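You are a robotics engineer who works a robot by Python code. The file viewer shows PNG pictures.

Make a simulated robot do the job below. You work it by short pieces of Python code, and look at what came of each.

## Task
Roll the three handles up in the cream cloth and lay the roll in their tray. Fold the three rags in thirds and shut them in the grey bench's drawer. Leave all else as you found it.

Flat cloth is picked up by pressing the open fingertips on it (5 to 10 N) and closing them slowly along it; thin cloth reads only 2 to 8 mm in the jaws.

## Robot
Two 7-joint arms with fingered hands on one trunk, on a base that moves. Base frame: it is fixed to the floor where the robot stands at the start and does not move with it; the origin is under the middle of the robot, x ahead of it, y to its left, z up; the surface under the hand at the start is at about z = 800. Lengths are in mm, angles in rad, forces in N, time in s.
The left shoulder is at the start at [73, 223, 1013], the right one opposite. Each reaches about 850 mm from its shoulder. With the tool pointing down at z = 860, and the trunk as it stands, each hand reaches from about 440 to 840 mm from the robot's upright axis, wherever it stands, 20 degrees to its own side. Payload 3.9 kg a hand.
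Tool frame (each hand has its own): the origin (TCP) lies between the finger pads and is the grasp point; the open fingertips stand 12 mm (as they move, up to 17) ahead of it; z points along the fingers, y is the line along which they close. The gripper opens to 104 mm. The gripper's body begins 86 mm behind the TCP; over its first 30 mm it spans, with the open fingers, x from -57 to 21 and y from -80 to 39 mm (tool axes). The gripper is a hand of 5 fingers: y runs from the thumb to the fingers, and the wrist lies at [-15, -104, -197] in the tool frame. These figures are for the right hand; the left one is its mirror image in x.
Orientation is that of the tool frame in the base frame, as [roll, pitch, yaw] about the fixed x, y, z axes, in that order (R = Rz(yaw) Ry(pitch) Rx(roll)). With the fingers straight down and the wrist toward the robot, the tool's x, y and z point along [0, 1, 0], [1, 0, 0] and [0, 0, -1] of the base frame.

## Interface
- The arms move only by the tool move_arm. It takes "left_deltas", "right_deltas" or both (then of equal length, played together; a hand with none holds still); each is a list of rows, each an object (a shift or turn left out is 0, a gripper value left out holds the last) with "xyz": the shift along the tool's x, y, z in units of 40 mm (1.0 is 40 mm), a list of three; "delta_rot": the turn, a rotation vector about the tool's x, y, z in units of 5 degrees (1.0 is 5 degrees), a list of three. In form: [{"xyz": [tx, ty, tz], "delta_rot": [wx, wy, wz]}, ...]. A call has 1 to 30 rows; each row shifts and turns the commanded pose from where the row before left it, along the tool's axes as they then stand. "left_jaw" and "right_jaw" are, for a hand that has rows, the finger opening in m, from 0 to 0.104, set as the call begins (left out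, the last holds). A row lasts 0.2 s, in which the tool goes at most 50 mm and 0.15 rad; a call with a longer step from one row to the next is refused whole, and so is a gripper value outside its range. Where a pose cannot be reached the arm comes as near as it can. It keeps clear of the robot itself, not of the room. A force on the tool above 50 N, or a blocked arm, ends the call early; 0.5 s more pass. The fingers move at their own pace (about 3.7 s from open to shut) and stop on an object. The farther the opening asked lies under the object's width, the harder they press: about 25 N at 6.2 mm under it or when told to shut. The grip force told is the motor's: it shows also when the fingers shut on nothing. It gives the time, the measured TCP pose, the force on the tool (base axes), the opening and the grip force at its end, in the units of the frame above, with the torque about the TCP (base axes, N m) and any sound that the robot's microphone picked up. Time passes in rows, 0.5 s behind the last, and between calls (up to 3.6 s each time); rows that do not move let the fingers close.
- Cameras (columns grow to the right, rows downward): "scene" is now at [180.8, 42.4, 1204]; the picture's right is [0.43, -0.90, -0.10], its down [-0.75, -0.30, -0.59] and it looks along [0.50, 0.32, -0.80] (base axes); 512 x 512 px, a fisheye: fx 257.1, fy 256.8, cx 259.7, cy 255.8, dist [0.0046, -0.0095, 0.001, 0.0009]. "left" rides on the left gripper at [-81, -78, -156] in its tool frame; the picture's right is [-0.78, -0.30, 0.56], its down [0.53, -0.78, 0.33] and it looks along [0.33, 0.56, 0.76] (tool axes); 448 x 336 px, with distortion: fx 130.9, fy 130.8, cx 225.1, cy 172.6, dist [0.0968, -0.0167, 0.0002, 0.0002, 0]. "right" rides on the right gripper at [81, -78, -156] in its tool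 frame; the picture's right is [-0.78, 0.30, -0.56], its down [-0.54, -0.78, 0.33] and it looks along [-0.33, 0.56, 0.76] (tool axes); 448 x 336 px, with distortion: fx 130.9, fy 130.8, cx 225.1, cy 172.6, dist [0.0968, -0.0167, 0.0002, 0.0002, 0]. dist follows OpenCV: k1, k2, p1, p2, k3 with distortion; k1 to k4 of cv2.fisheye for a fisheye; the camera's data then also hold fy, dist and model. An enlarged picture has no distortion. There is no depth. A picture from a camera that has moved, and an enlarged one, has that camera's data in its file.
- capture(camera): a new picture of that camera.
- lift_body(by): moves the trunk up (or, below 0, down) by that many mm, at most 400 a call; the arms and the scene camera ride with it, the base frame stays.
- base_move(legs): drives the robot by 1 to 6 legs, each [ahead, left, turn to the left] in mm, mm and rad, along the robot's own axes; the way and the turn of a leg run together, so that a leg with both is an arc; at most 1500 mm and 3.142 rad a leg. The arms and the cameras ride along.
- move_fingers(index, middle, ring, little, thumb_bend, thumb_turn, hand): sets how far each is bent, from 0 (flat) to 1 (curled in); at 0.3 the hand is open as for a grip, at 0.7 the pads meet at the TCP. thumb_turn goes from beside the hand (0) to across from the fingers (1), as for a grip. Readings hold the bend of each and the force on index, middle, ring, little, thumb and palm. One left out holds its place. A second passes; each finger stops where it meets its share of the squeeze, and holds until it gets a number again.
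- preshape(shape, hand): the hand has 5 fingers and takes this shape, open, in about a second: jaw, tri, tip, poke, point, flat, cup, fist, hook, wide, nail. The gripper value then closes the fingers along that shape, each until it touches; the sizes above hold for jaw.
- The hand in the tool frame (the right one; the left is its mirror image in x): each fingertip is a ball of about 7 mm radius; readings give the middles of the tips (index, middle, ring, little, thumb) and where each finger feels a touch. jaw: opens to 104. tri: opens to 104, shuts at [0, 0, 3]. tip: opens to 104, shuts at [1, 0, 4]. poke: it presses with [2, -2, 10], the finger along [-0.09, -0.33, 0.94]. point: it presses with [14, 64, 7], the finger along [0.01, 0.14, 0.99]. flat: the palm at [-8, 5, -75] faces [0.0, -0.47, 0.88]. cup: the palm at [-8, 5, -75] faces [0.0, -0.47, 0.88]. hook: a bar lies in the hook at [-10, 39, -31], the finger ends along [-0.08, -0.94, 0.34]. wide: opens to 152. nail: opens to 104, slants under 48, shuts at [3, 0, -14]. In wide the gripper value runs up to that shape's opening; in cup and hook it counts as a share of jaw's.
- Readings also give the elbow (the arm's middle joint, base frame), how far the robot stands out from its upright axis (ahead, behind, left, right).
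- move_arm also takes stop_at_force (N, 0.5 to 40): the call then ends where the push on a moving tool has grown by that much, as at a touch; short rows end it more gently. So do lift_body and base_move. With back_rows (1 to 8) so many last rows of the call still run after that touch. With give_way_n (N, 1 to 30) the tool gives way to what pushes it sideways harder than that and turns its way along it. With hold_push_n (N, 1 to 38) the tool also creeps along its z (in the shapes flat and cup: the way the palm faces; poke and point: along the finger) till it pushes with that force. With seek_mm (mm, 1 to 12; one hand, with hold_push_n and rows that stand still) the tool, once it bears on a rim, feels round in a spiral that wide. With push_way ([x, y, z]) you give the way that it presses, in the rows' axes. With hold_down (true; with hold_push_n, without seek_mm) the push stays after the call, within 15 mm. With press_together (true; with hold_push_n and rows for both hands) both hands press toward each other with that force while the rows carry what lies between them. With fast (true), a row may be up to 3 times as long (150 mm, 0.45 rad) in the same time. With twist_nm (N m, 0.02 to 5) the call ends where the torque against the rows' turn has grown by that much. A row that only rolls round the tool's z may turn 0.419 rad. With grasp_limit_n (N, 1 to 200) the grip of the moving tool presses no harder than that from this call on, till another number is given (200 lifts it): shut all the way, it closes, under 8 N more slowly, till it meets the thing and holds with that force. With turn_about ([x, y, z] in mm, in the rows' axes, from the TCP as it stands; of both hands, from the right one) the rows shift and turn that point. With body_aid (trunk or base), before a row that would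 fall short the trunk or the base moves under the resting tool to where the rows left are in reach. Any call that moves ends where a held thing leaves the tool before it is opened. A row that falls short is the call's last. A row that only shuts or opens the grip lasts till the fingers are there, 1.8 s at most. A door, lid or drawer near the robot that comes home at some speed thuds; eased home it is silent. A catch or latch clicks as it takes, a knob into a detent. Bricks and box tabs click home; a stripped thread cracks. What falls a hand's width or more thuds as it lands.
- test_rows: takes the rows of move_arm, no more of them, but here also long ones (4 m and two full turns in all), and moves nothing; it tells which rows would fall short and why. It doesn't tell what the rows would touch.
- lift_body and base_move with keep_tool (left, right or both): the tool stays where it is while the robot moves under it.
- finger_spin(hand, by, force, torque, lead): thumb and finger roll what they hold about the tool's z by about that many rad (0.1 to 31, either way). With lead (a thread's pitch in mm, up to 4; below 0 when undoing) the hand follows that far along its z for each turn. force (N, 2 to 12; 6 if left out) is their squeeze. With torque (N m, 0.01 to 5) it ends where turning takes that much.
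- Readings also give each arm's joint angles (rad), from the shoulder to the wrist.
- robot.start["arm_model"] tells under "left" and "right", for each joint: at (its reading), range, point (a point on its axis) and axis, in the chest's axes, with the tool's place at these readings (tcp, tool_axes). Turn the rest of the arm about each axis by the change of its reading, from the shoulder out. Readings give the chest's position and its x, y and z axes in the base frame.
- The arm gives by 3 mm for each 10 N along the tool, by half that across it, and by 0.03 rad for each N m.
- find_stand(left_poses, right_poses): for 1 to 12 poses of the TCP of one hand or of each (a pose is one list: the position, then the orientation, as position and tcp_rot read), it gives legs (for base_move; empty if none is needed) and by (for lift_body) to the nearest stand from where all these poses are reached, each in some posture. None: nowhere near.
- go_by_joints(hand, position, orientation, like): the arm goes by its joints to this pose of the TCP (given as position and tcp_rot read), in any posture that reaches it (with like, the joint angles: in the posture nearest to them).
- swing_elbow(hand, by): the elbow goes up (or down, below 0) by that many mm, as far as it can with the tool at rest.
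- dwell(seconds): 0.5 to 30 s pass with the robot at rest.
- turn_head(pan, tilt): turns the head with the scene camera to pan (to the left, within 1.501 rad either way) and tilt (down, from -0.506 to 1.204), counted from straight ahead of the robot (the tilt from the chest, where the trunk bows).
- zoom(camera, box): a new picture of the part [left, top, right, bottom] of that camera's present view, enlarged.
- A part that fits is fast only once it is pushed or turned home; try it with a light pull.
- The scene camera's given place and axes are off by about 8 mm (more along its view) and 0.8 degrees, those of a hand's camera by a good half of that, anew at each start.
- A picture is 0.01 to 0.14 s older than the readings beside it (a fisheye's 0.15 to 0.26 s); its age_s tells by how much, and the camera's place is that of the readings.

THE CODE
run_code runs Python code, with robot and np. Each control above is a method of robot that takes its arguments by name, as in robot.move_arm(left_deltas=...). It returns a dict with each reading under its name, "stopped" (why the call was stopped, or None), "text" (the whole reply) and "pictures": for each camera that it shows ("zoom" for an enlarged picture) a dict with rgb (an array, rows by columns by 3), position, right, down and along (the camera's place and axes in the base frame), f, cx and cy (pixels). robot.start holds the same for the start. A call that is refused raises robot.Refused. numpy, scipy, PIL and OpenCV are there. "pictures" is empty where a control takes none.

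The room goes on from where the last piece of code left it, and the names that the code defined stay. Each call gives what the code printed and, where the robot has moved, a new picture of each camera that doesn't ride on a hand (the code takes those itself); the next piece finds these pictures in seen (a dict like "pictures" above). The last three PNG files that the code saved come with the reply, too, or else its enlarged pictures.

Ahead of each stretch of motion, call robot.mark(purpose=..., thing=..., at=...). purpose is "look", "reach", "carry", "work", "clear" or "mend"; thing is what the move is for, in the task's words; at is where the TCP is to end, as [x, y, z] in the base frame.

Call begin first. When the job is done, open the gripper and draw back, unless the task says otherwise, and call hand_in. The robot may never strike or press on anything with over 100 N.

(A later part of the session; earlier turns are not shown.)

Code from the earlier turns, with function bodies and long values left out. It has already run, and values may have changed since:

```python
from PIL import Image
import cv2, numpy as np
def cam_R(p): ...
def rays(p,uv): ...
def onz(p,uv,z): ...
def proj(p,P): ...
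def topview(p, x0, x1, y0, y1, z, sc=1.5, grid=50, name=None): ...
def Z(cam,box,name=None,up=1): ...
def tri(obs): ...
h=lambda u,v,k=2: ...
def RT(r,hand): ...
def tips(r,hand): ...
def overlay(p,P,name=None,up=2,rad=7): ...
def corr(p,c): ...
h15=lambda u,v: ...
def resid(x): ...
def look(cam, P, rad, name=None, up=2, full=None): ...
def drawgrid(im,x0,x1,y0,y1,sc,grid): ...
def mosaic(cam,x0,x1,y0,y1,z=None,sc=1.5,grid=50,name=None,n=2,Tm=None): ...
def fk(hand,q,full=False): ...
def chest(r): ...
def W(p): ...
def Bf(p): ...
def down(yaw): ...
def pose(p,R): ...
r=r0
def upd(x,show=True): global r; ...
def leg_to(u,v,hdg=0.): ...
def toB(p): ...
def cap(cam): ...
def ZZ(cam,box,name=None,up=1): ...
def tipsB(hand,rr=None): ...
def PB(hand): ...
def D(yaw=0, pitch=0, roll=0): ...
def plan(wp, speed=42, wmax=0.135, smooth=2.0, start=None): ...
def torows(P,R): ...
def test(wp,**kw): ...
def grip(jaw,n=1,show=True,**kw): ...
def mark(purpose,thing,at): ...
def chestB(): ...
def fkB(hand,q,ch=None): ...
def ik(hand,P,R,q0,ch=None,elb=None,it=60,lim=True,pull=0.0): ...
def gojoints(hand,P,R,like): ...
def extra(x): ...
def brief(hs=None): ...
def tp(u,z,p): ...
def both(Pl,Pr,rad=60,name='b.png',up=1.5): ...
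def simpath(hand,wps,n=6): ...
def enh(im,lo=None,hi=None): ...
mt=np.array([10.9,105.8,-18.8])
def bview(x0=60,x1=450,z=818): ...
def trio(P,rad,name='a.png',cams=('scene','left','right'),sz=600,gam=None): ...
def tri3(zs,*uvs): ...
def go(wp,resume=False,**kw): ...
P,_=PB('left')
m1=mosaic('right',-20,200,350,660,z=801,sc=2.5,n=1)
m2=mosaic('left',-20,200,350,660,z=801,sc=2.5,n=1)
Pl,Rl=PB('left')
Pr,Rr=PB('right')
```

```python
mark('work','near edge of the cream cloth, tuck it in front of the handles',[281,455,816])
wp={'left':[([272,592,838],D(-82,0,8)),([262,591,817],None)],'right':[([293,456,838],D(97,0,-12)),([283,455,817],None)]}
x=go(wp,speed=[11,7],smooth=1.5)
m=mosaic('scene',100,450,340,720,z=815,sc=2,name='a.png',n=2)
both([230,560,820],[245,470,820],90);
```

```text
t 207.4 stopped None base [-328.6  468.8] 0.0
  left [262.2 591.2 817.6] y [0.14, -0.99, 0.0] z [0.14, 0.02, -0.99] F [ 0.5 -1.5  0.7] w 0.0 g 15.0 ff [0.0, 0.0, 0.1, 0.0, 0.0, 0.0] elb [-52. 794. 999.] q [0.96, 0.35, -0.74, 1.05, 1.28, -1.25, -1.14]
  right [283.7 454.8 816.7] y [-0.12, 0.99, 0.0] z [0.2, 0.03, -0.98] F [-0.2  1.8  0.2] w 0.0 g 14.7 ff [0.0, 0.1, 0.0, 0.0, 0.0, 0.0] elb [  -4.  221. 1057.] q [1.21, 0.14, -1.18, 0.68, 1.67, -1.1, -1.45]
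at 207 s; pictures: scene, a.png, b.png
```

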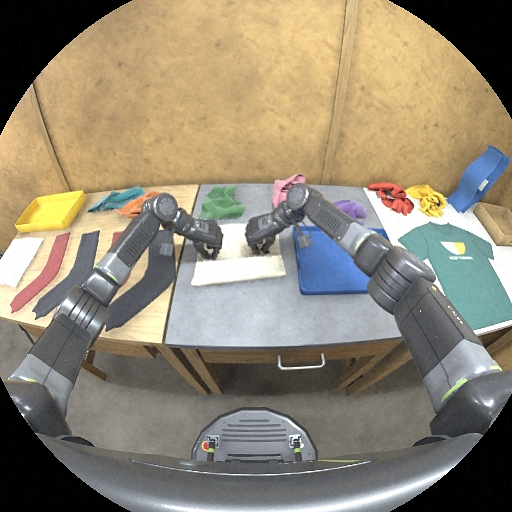

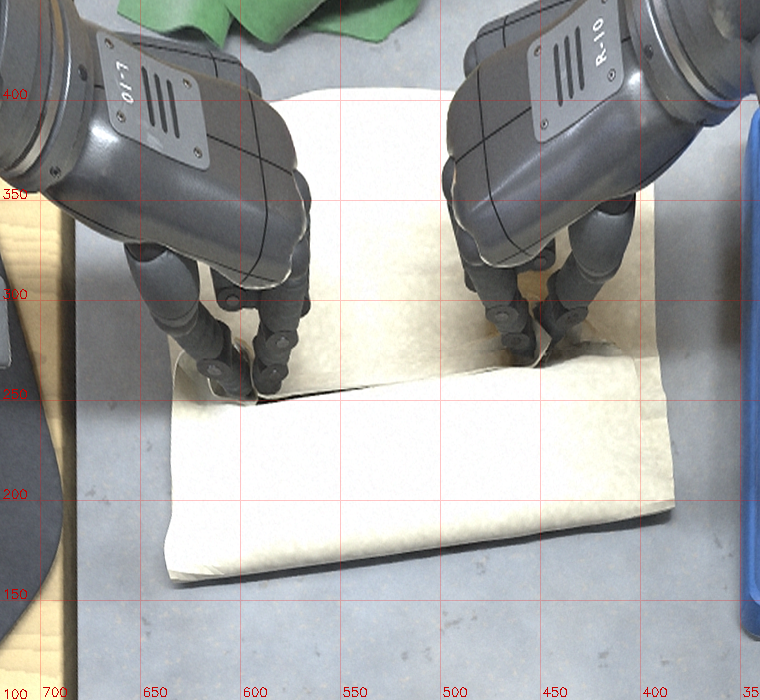

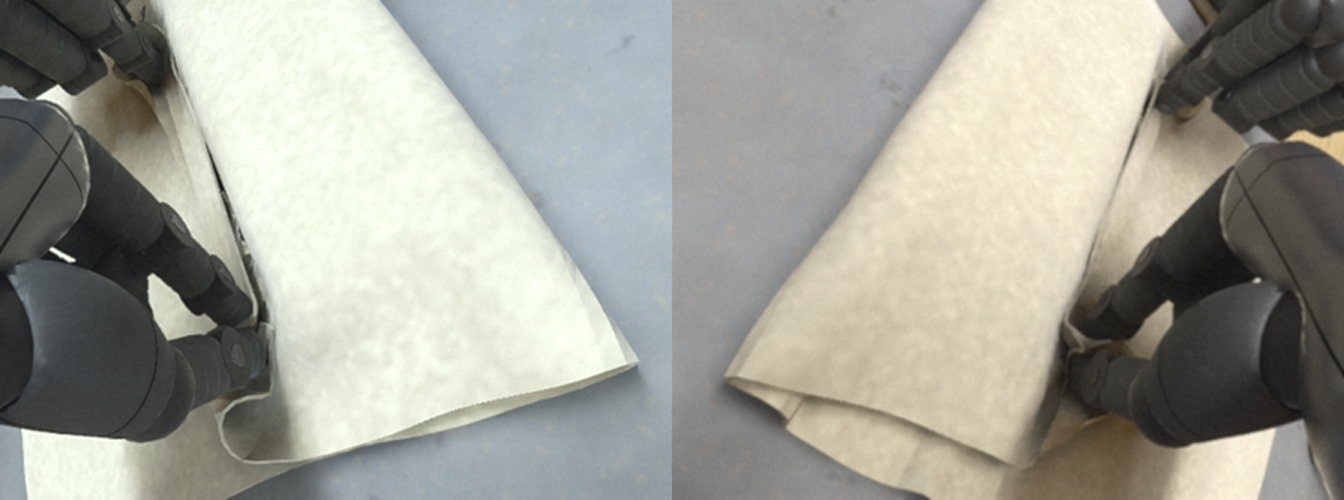

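```python
mark('clear','cream cloth',[200,330,915])
Pl,Rl=PB('left'); Pr,Rr=PB('right')
x=go({'left':[(Pl-Rl[:,1]*8,None)],'right':[(Pr-Rr[:,1]*8,None)]},speed=3,smooth=0,jaw=22,show=False)
x=go({'left':[([268,600,868],None),([190,570,880],D(-10,15))],'right':[([286,446,868],None),([190,315,915],D(20,10))]},speed=[18,30],resume=True)
x=upd(robot.preshape(shape='flat',hand='left'),False)
bview(100,460,815)
z=look('right',[240,520,815],150,'c.png')
```

```text
t 213.6 stopped None base [-328.6  468.8] 0.0
  left [190.2 569.5 879.8] y [0.95, -0.17, 0.26] z [0.25, -0.04, -0.97] F [0.2 0.4 0.4] w 23.7 g 0.1 ff [0.1, 0.0, 0.0, 0.1, 0.1, 0.0] elb [-152.  797.  907.] q [0.51, 0.35, -0.61, 1.96, 0.13, -1.33, 0.55]
  right [189.8 315.1 913.7] y [0.92, 0.34, 0.18] z [0.17, 0.06, -0.98] F [ 0.1 -0.1 -0.4] w 23.4 g 0.1 ff [0.0, 0.1, 0.0, 0.0, 0.0, 0.0] elb [-113.    8. 1065.] q [1.06, 0.87, -1.16, 1.97, 0.69, -1.04, 0.78]
at 214 s; pictures: scene, a.png, c.png
```

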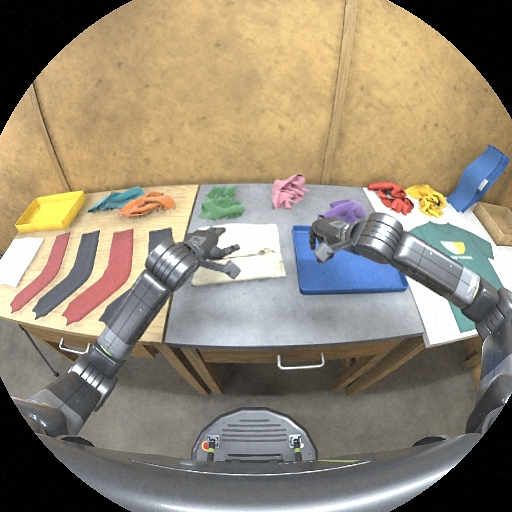

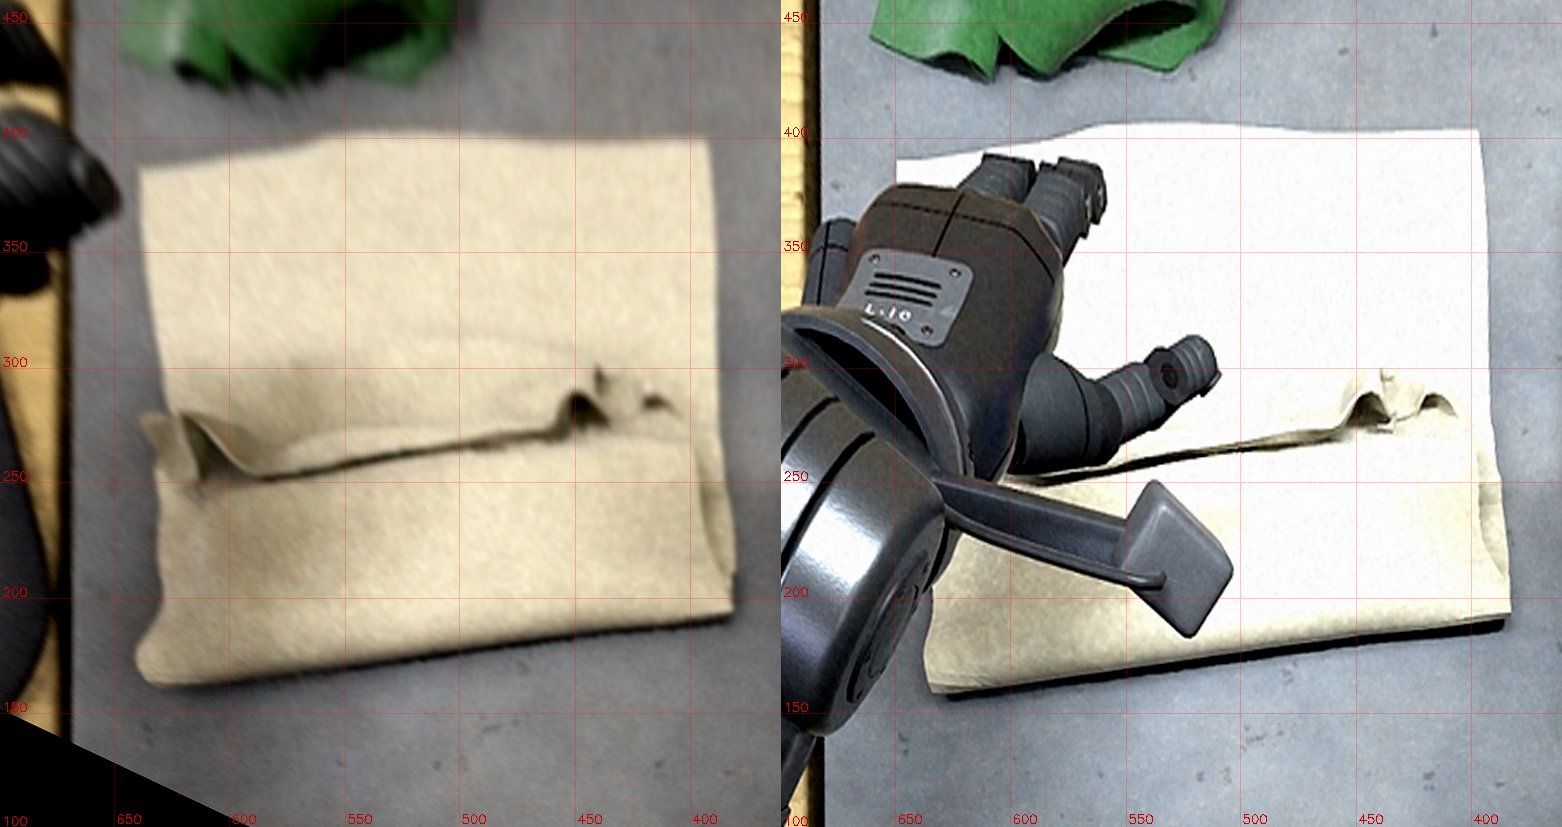

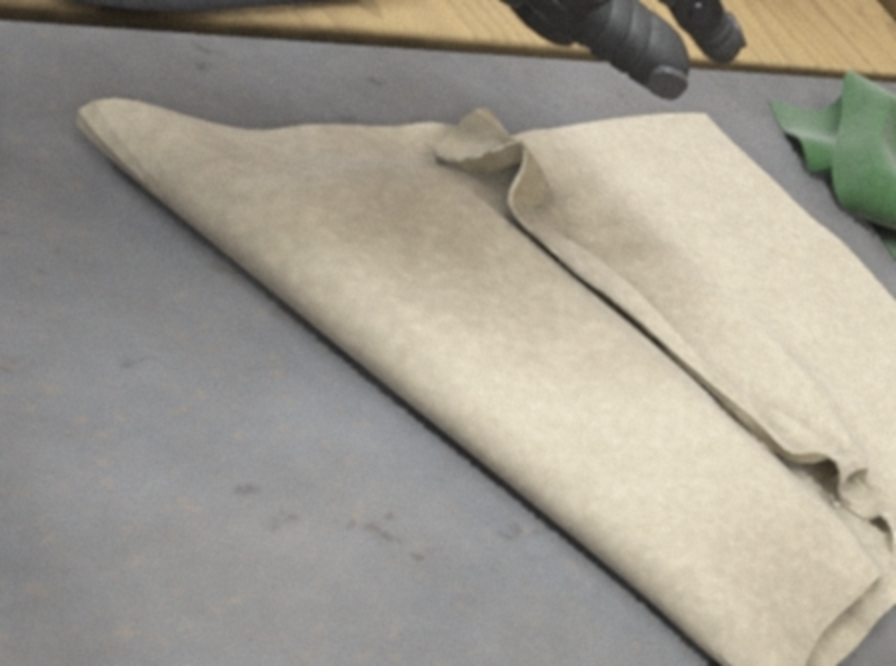

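```python
SHOW=['left']
Rf=D(6,22)
t1=np.array([256,535,840])-Rf@mt
mark('work','the roll, roll it up',t1+[100,6,-14])
x=go({'left':[(t1+[0,0,30],Rf),(t1,None)]},speed=[22,10],show=False)
x=go({'left':[(t1+[0,0,-16],None)]},speed=4,smooth=0,stop_at_force=2)
P,_=PB('left'); print(tipsB('left'))
x=go({'left':[(P+[100,6,-4],None)]},speed=9,hold_push_n=3.5)
print(tipsB('left'))
bview(100,460,815)
z=look('right',[280,500,815],140,'c.png')
```

```text
t 218.4 stopped stopped in row 4 (left hand): the force on the tool changed by as much as was asked; the commanded pose now lies on the row's line, as far along as the tool got base [-328.6  468.8] 0.0
  left [166.7 514.2 771.1] y [0.92, 0.1, 0.38] z [0.38, 0.04, -0.93] F [ 0.4 -0.1  1.5] w 96.0 g 0.0 ff [0.0, 0.1, 0.0, 0.1, 0.1, 0.1] elb [-206.  736.  868.] q [0.32, 0.18, -0.83, 1.73, -0.54, -1.2, 1.05]
   + stopped in row 4 (left hand) the force on the tool changed by as much as was asked; the commanded pose now lies on the row's line, as far along as the tool got
[[246.8 510.6 831.6]
 [256.8 534.6 829.6]
 [244.7 555.2 830.6]
 [216.6 574.5 833.2]
 [205.3 478.5 835.7]]
t 221.8 stopped None base [-328.6  468.8] 0.0
  left [267.3 519.8 768.1] y [0.92, 0.1, 0.39] z [0.39, 0.03, -0.92] F [-0.8  1.7  7.6] w 96.0 g 0.0 ff [0.1, 0.0, 0.0, 0.0, 0.3, 0.0] elb [-142.  710.  894.] q [0.53, 0.09, -0.75, 1.37, -0.44, -1.0, 1.03]
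[[347.  517.9 828.3]
 [356.9 540.7 827.2]
 [344.8 561.3 827.9]
 [316.7 580.7 830. ]
 [304.9 484.3 834.2]]
at 222 s; pictures: scene, a.png, c.png
```

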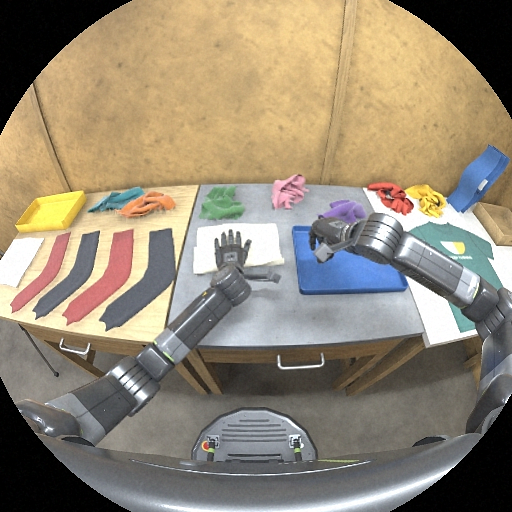

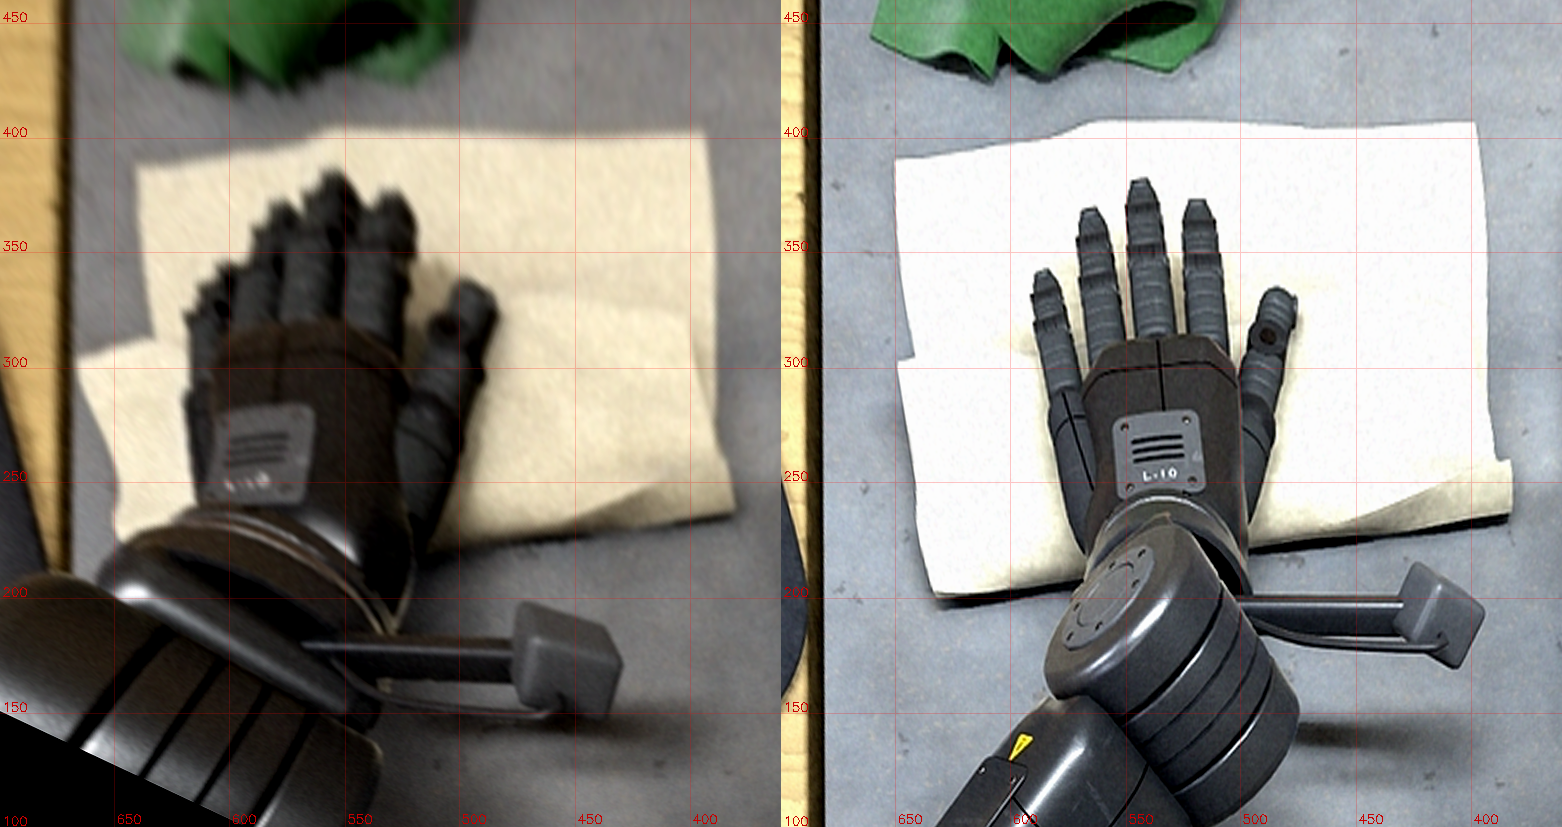

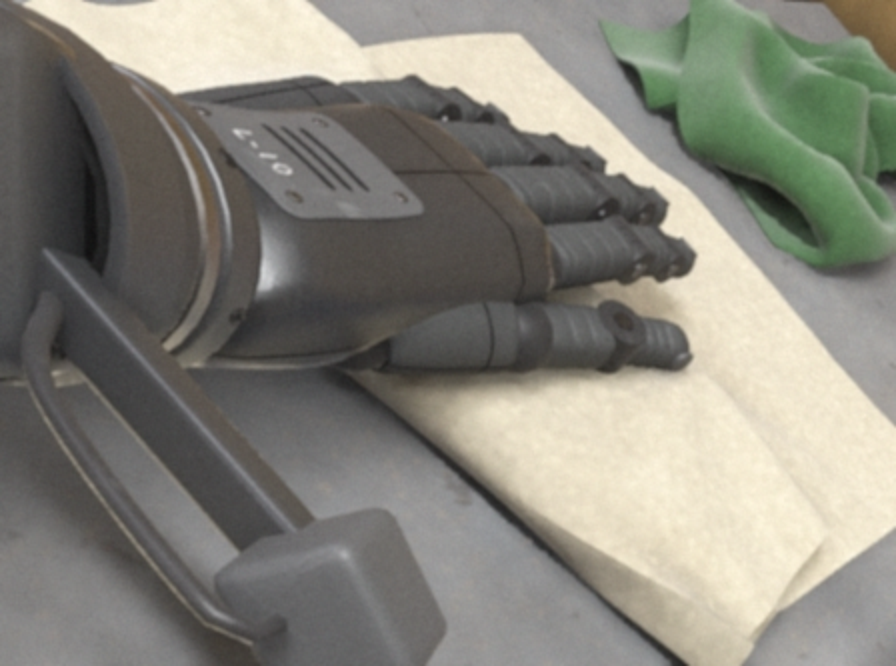

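```python
P,R=PB('left'); tip0=P+R@mt
Rf=D(4,26); t1=tip0+[70,3,0]
mark('work','the roll, roll it up',t1-Rf@mt)
x=go({'left':[(t1-Rf@mt,Rf)]},speed=9,hold_push_n=3.5)
print(tipsB('left'))
bview(150,480,815)
```

```text
t 224.8 stopped None base [-328.6  468.8] 0.0
  left [339.9 527.  767.4] y [0.9, 0.06, 0.42] z [0.42, 0.04, -0.91] F [-1.7 -0.2  4.3] w 96.0 g 0.1 ff [0.0, 0.0, 0.0, 0.0, 0.0, 0.0] elb [-96. 690. 927.] q [0.7, 0.03, -0.72, 1.03, -0.44, -0.78, 1.04]
[[417.  521.  830.5]
 [427.7 543.6 830.3]
 [416.3 564.5 831. ]
 [388.8 584.8 832.6]
 [373.6 487.8 834. ]]
at 225 s; pictures: scene, a.png
```

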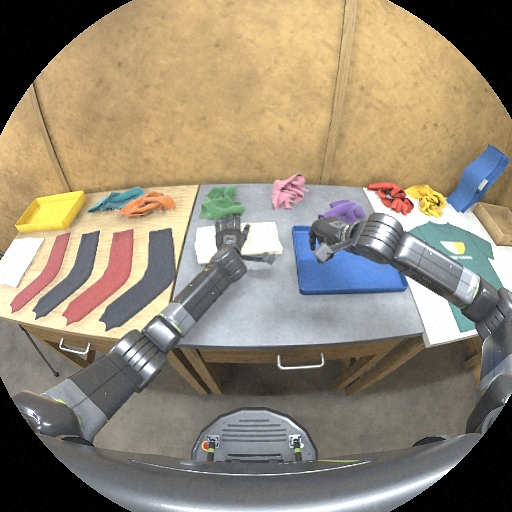

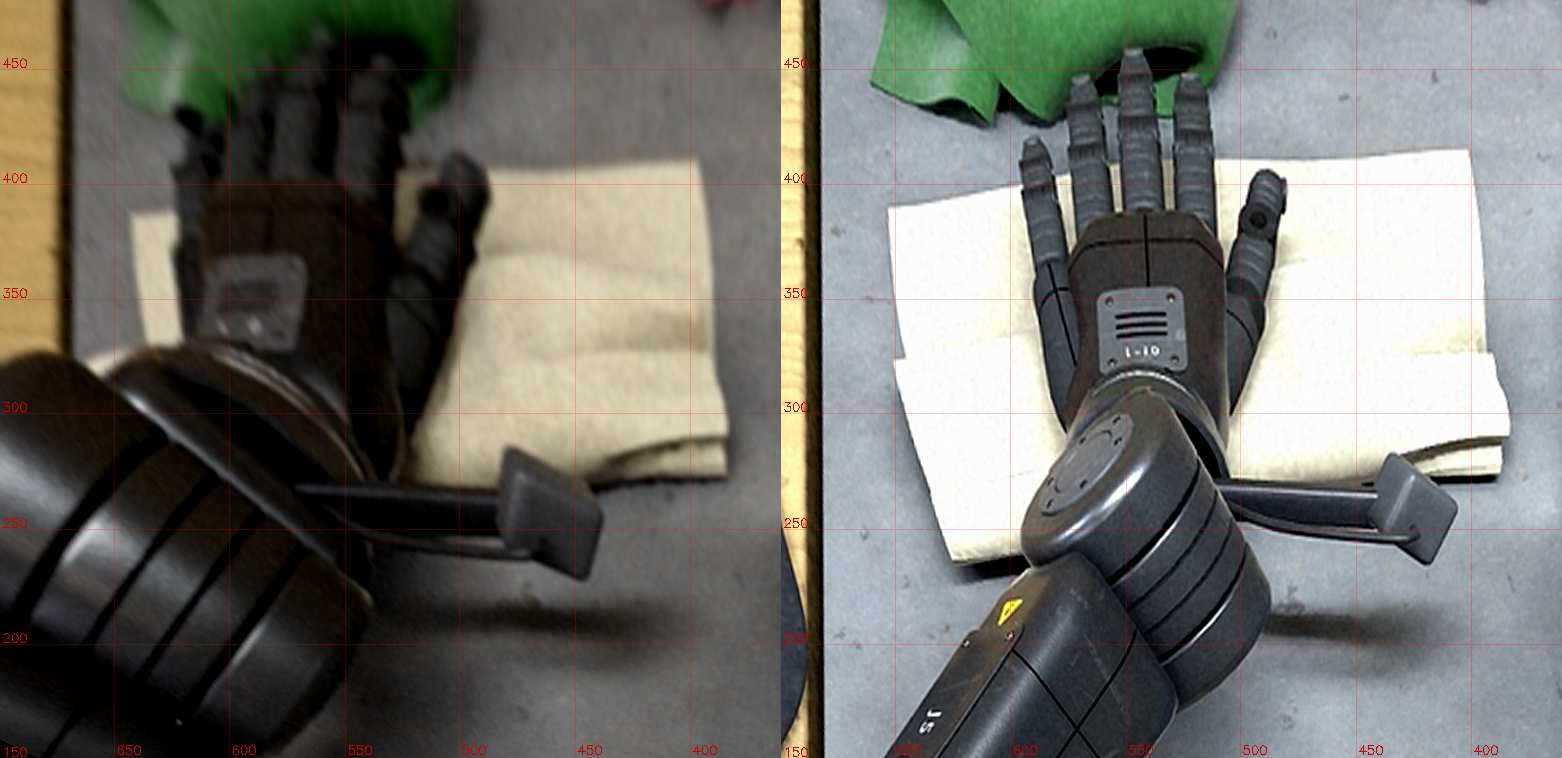

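```python
P,R=PB('left')
Rf=D(6,23)
t1=np.array([334,556,842])-Rf@mt
mark('work','the roll, roll it up',t1+[108,0,-12])
x=go({'left':[(P+[-3,0,18],None),(t1+[0,0,8],Rf),(t1,None)]},speed=[10,25,8],smooth=1.5,show=False)
bview(150,480,818)
z=look('right',[320,510,815],150,'c.png')
x=go({'left':[(t1+[0,0,-16],None)]},speed=4,smooth=0,stop_at_force=2)
P,_=PB('left'); print(tipsB('left'))
```

```text
t 228.5 stopped stopped in row 4 (left hand): the force on the tool changed by as much as was asked; the commanded pose now lies on the row's line, as far along as the tool got base [-328.6  468.8] 0.0
  left [245.3 535.9 772.4] y [0.91, 0.1, 0.4] z [0.4, 0.05, -0.92] F [0.2 0.5 1.9] w 0.0 g 0.1 ff [0.0, 0.1, 0.0, 0.0, 0.0, 0.0] elb [-163.  726.  884.] q [0.46, 0.14, -0.73, 1.5, -0.46, -1.04, 1.0]
   + stopped in row 4 (left hand) the force on the tool changed by as much as was asked; the commanded pose now lies on the row's line, as far along as the tool got
[[324.6 531.7 833.9]
 [334.1 556.2 833. ]
 [321.1 576.9 833.7]
 [293.7 595.9 835.9]
 [283.4 498.4 838.6]]
at 229 s; pictures: scene, a.png, c.png
```

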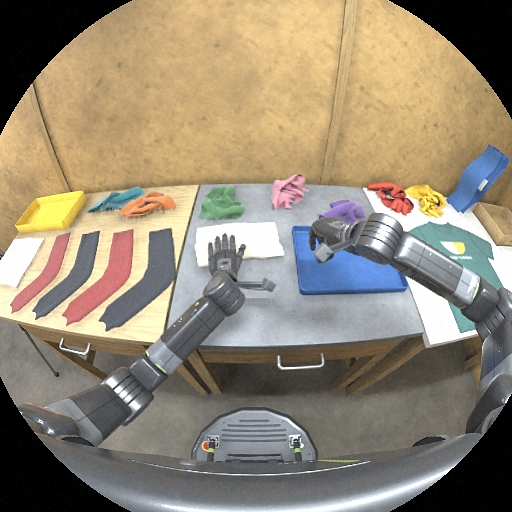

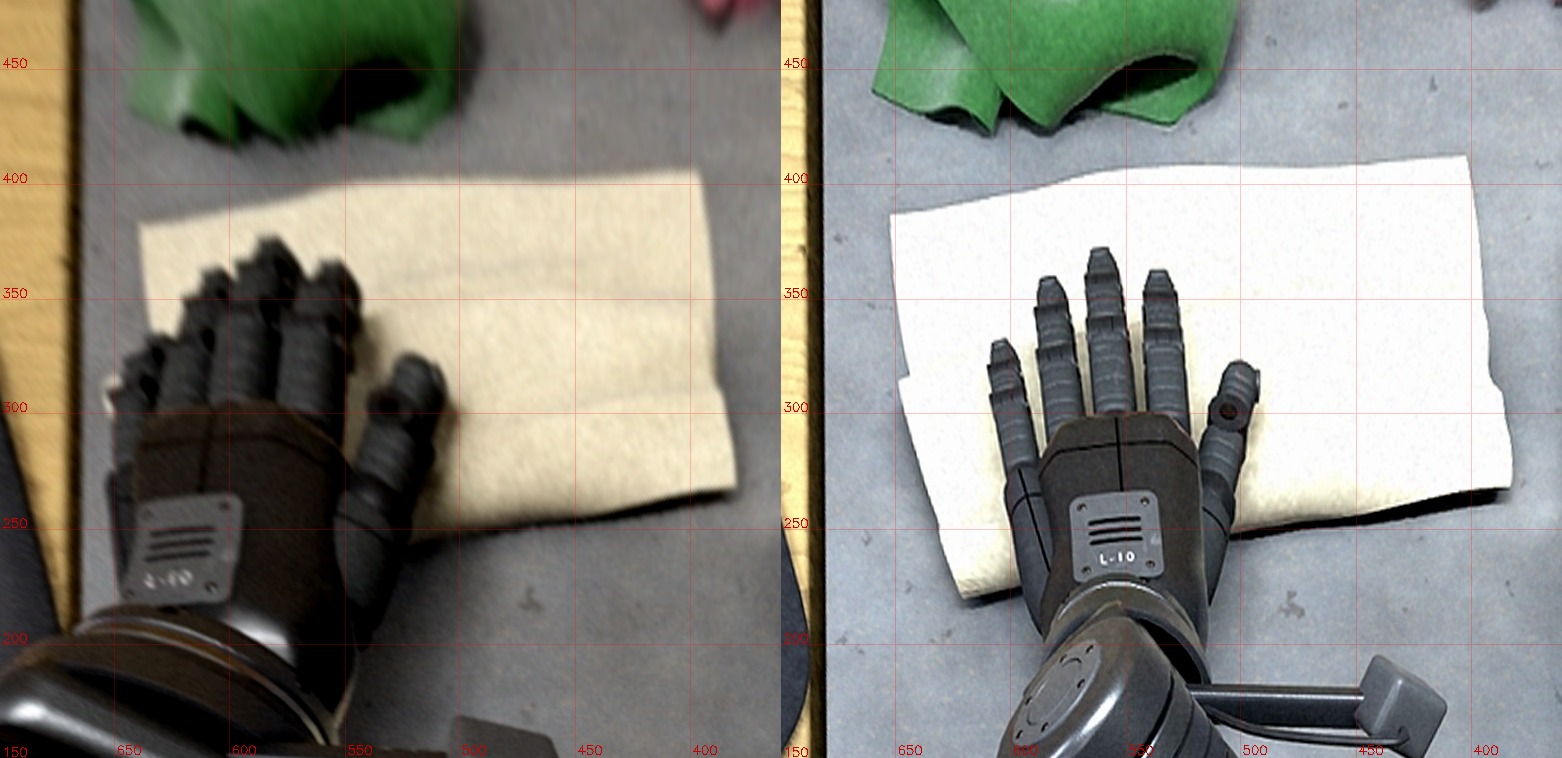

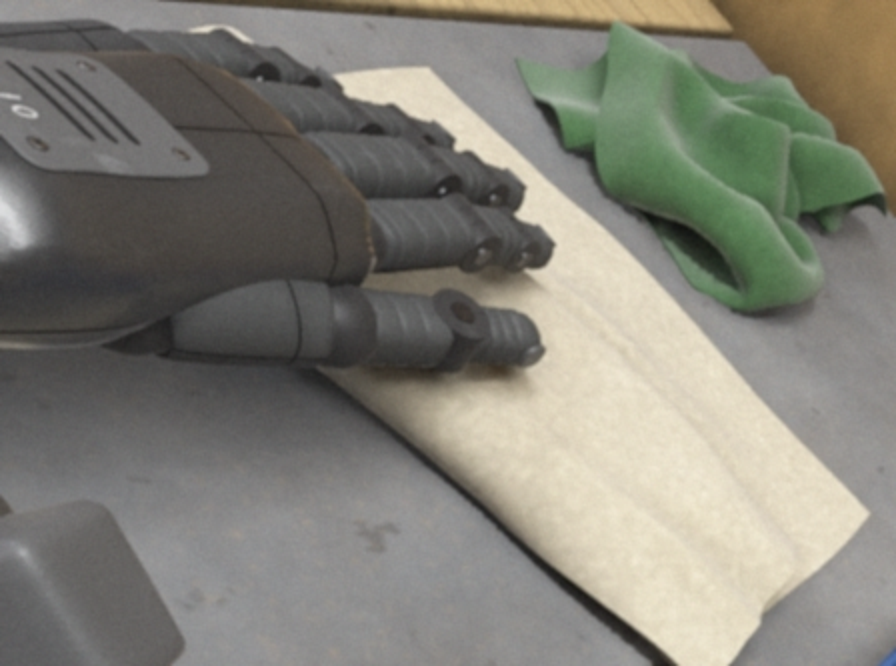

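```python
P,R=PB('left'); tip0=P+R@mt
Rf=D(0,24); t1=tip0+[118,-2,-3]
x=go({'left':[(t1-Rf@mt,Rf)]},speed=9,hold_push_n=3.5)
print(tipsB('left'))
bview(200,500,818)
z=look('right',[360,480,815],130,'c.png')
```

```text
t 232.4 stopped None base [-328.7  468.7] 0.0
  left [361.9 543.1 767.6] y [0.91, -0.0, 0.4] z [0.4, -0.0, -0.91] F [-0.8  0.1  4.5] w 0.0 g 0.1 ff [0.0, 0.0, 0.0, 0.1, 0.1, 0.1] elb [-81. 699. 940.] q [0.76, 0.06, -0.7, 0.95, -0.28, -0.66, 0.91]
[[439.3 531.1 828.9]
 [452.1 553.7 828.5]
 [441.5 575.7 829. ]
 [416.4 597.7 831.1]
 [394.  500.5 833.2]]
at 232 s; pictures: scene, a.png, c.png
```

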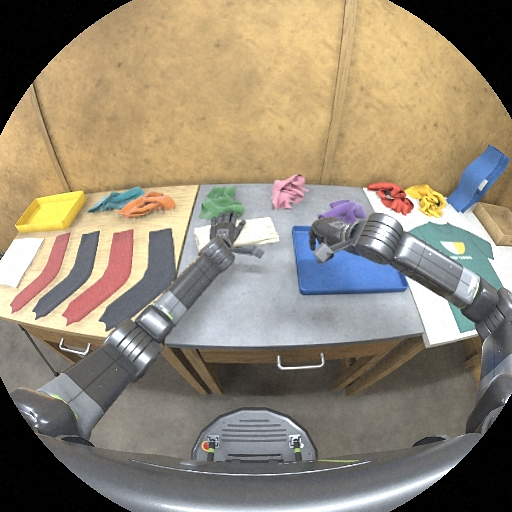

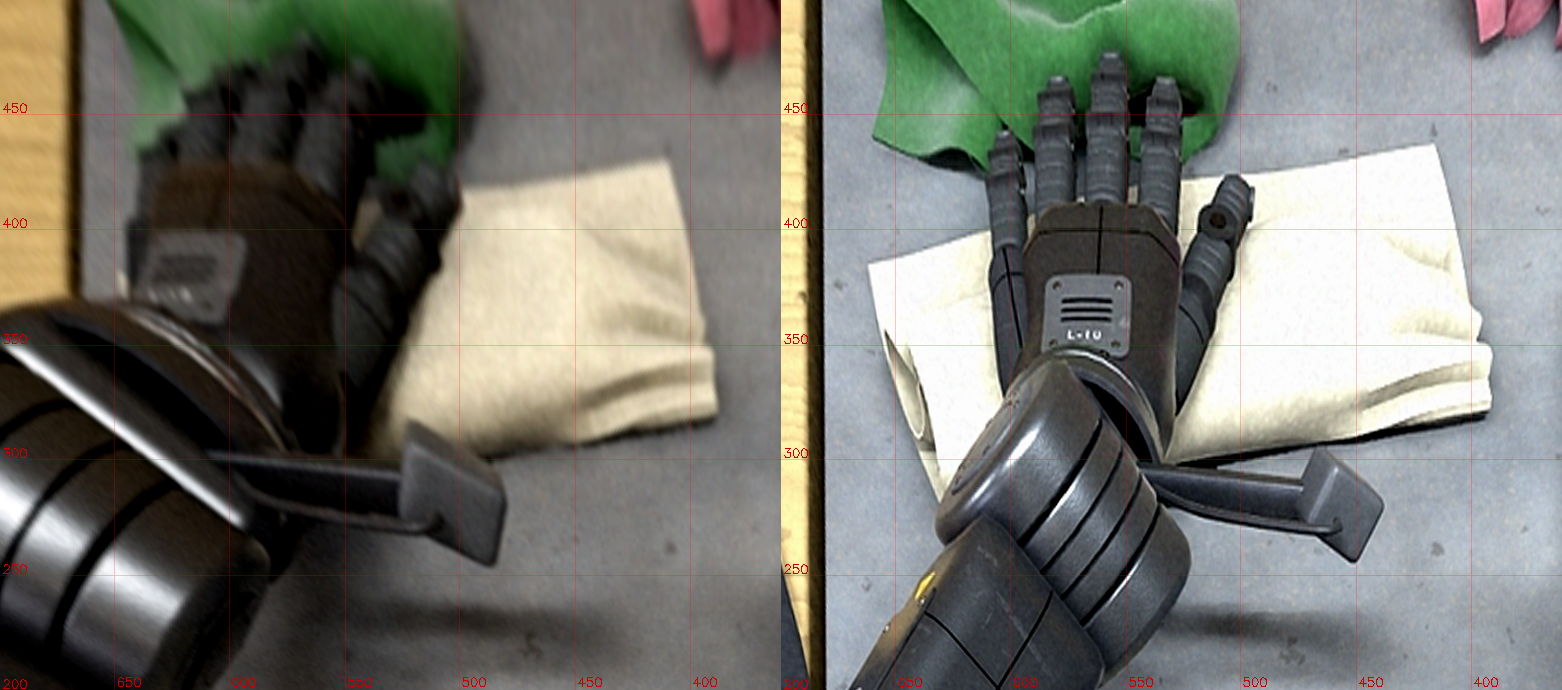

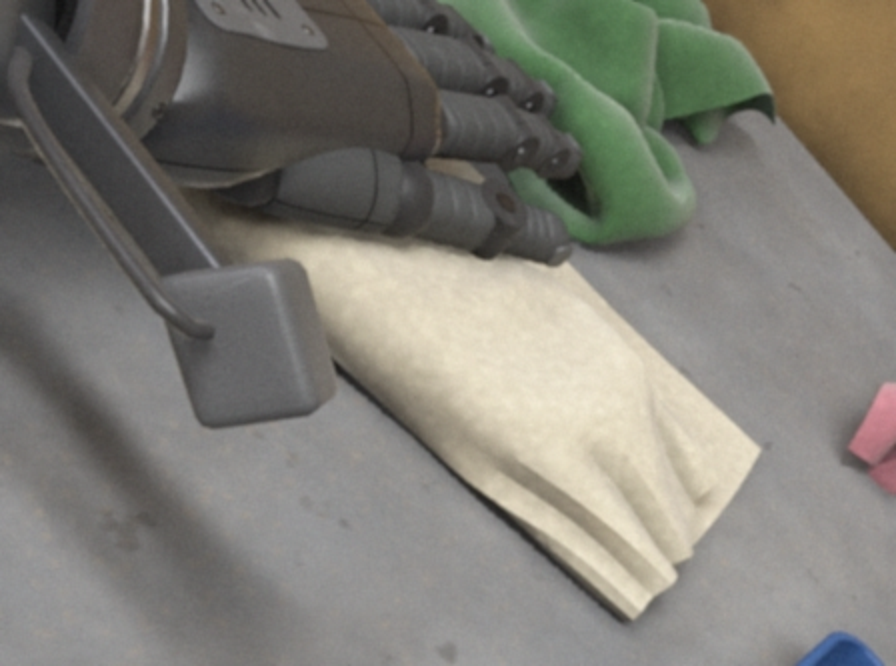

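```python
SHOW=['left','right']
P,R=PB('left')
mark('clear','the roll',[200,740,930])
x=go({'left':[(P+[-4,0,35],None),([270,640,900],D(0,15)),([150,740,930],D(-10,10))]},speed=[14,35,35],show=False)
mark('reach','the roll',[350,520,815])
x=upd(robot.base_move(legs=[leg_to(-265,485)]))
x=upd(robot.preshape(shape='wide',hand='right'),False)
bview(230,520,818)
z=look('right',[360,500,815],160,'c.png')
```

```text
t 237.4 stopped None base [-266.5  488. ] 0.003
  left [215.2 757.5 927.8] y [0.97, -0.17, 0.17] z [0.17, -0.03, -0.99] F [0.2 0.4 0.2] w 0.0 g 0.0 ff [0.0, 0.0, 0.0, 0.0, 0.1, 0.0] elb [-144.  953.  981.] q [0.42, 0.86, -0.31, 2.12, 0.68, -1.3, 0.47]
  right [254.7 332.7 913.3] y [0.92, 0.34, 0.18] z [0.17, 0.06, -0.98] F [ 0.4 -0.2 -0.6] w 23.4 g 0.0 ff [0.1, 0.0, 0.0, 0.0, 0.1, 0.0] elb [ -49.   25. 1065.] q [1.06, 0.87, -1.16, 1.97, 0.69, -1.04, 0.78]
at 238 s; pictures: scene, a.png, c.png
```

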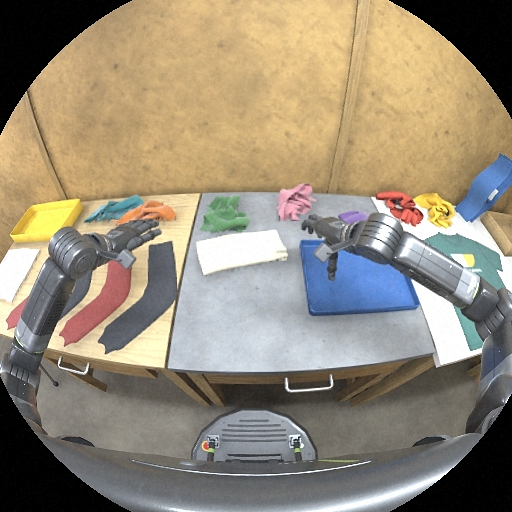

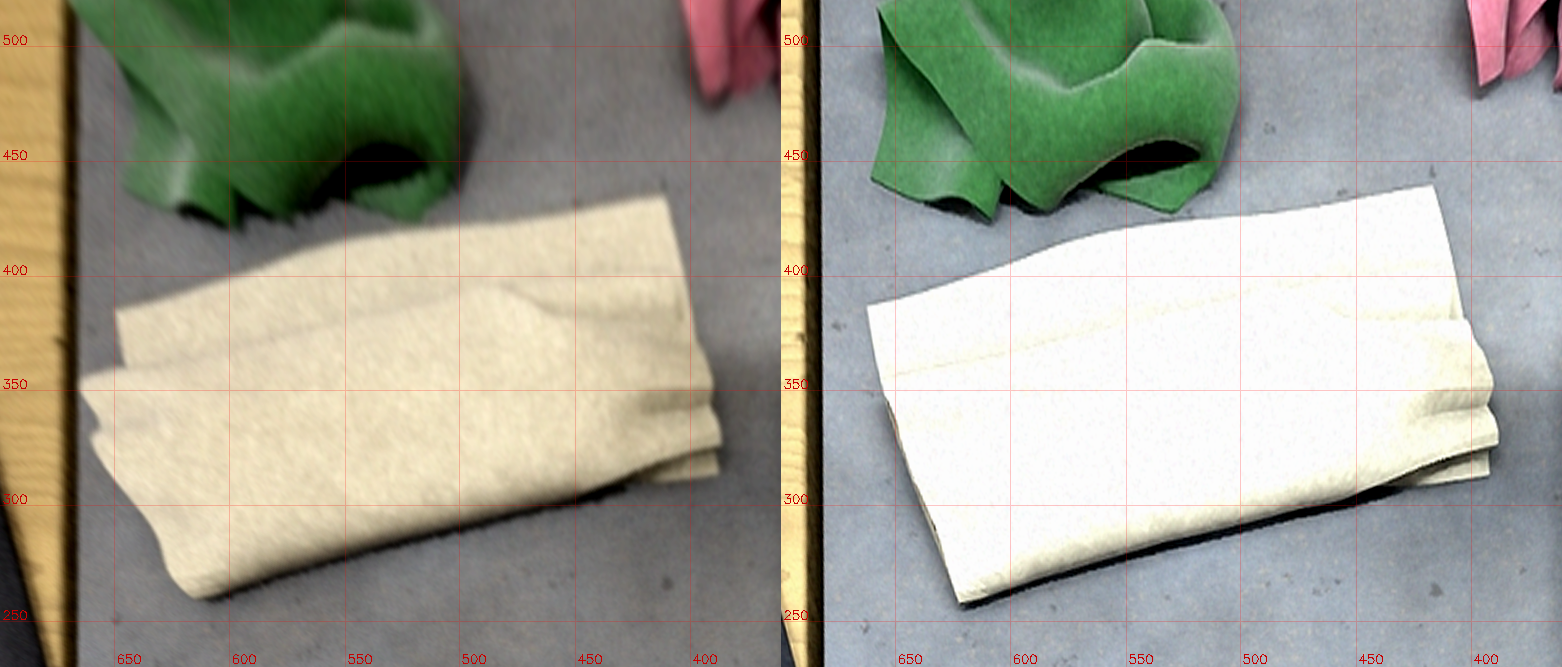

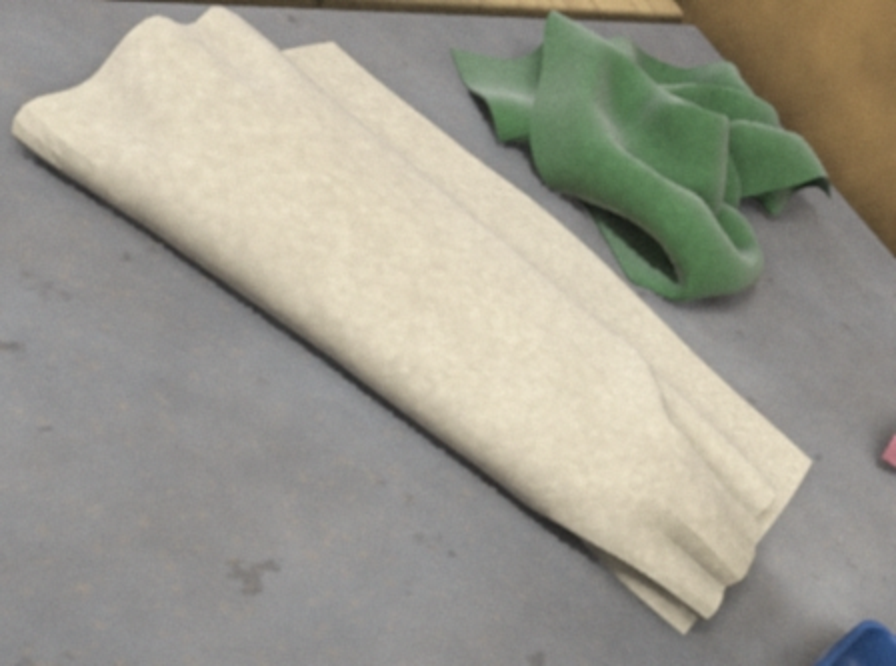

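```python
SHOW=['right']
x=go({'right':[([332,524,885],D(13,0)),([335,525,835],None)]},speed=[35,14],jaw=116)
print(r['right_fingertips'],tipsB('right'))
x=go({'right':[([335,525,814.5],None)]},speed=6,smooth=1,stop_at_force=3)
z=look('right',[335,540,820],110,'b.png')
x=grip({'right':22},n=12,grasp_limit_n=18)
print(r['right_fingertips'])
z=look('right',[335,540,820],110,'c.png')
z=look('left',[335,540,820],150,'a.png')
```

```text
t 241.8 stopped None base [-266.6  488. ] 0.003
  right [335.5 524.6 835.1] y [0.97, 0.22, 0.0] z [0.0, -0.0, -1.0] F [ 0.1  0.3 -0.5] w 114.6 g 0.0 ff [0.1, 0.0, 0.1, 0.0, 0.1, 0.0] elb [  51.  245. 1035.] q [1.14, 0.12, -1.27, 1.17, 0.58, -1.14, 0.85]
[[6.0, 64.8, 0.0], [-11.3, 65.6, 1.5], [-26.7, 65.3, -3.2], [-42.7, 63.1, -22.4], [0.4, -64.7, -0.3]] [[397.3 544.9 835.2]
 [402.  528.3 833.7]
 [405.1 513.2 838.5]
 [406.5 497.2 857.7]
 [272.4 510.4 835.3]]
t 243.2 stopped None base [-266.6  488. ] 0.003
  right [335.  525.  814.7] y [0.97, 0.22, 0.0] z [0.0, -0.0, -1.0] F [ 0.1 -0.4 -0.7] w 114.6 g 0.1 ff [0.0, 0.0, 0.0, 0.1, 0.1, 0.1] elb [  47.  249. 1027.] q [1.12, 0.11, -1.28, 1.13, 0.56, -1.1, 0.85]
t 247.4 stopped None base [-266.6  488. ] 0.003
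  right [335.2 525.  814.9] y [0.97, 0.22, 0.0] z [0.0, -0.0, -1.0] F [1.1 0.5 1. ] w 21.1 g 0.3 ff [0.4, 0.0, 0.0, 0.0, 0.0, 0.0] elb [  47.  249. 1027.] q [1.12, 0.11, -1.28, 1.13, 0.56, -1.1, 0.85]
   + left_mean force [-0.07, 0.37, 0.17]
   + right_mean force [0.64, -0.05, 0.18]
   + right_touch [[8.7, 10.2, -8.3], None, None, None, None]
[[6.1, 14.0, 7.4], [-10.7, 4.7, 4.3], [-27.7, 4.9, 0.8], [-44.0, 8.7, -12.1], [2.1, -41.3, 2.6]]
at 247 s; pictures: scene, b.png, c.png, a.png
```

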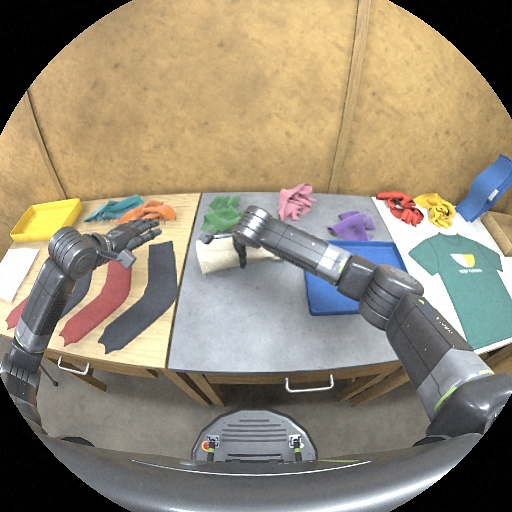

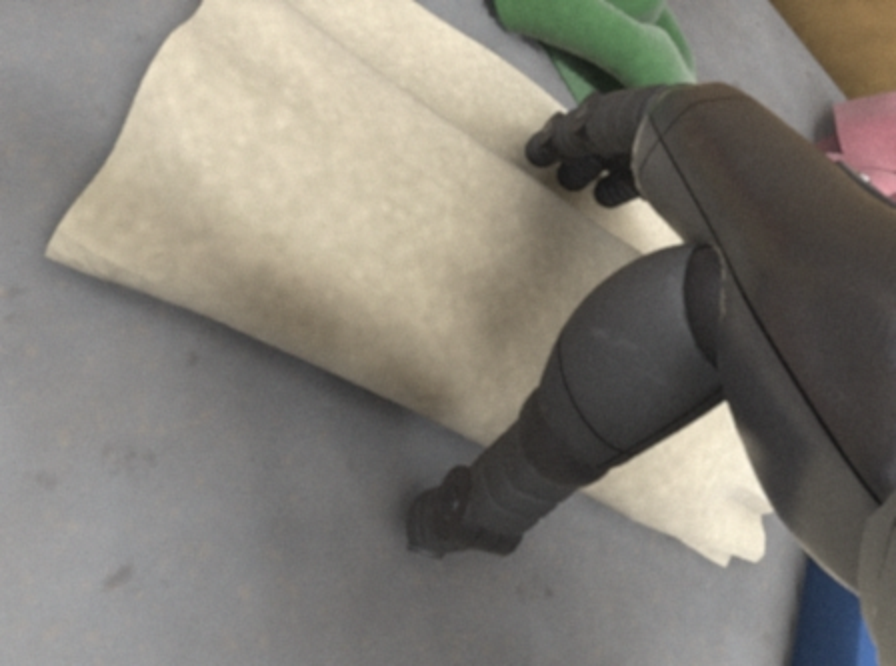

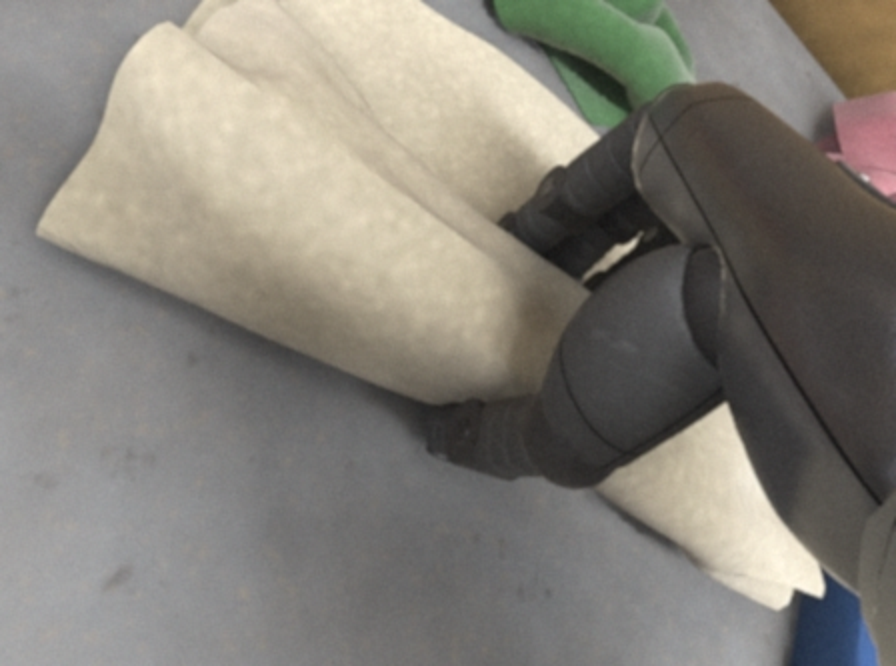

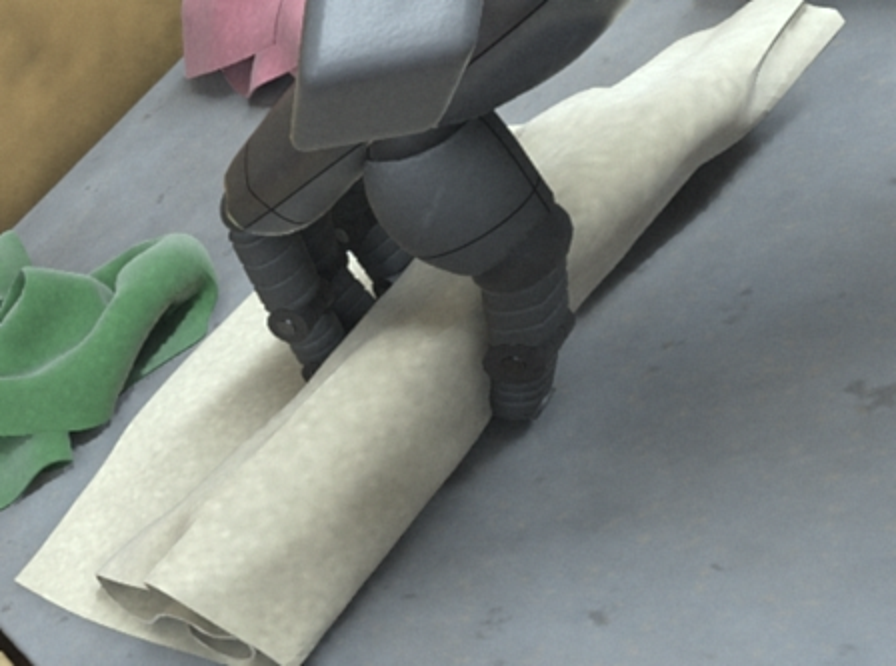

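```python
x=grip({'right':0},n=6,grasp_limit_n=18)
print(r['right_fingertips'],r['right_bend'])
z=look('right',[325,540,820],110,'c.png')
z=look('left',[325,540,820],150,'a.png')
```

```text
t 249.0 stopped None base [-266.6  488. ] 0.003
  right [334.8 525.2 816. ] y [0.97, 0.23, -0.0] z [-0.0, -0.0, -1.0] F [-0.2 -0.4  2.8] w 16.6 g 17.6 ff [3.1, 0.3, 0.1, 0.5, 2.1, 0.1] elb [  47.  248. 1027.] q [1.12, 0.11, -1.27, 1.13, 0.56, -1.1, 0.84]
   + left_mean force [-0.01, 0.38, 0.18]
   + right_mean force [0.49, -0.04, 1.84]
   + right_touch [[3.0, 13.4, -8.4], None, None, [-44.0, 6.8, -17.1], [0.0, -33.8, -22.8]]
[[1.8, 11.0, 4.6], [-10.5, 3.2, 3.5], [-27.7, 4.9, 0.8], [-44.0, 8.7, -12.1], [2.4, -37.9, 3.0]] [0.64, 0.71, 0.71, 0.7, 0.55, 0.99]
at 249 s; pictures: scene, c.png, a.png
```

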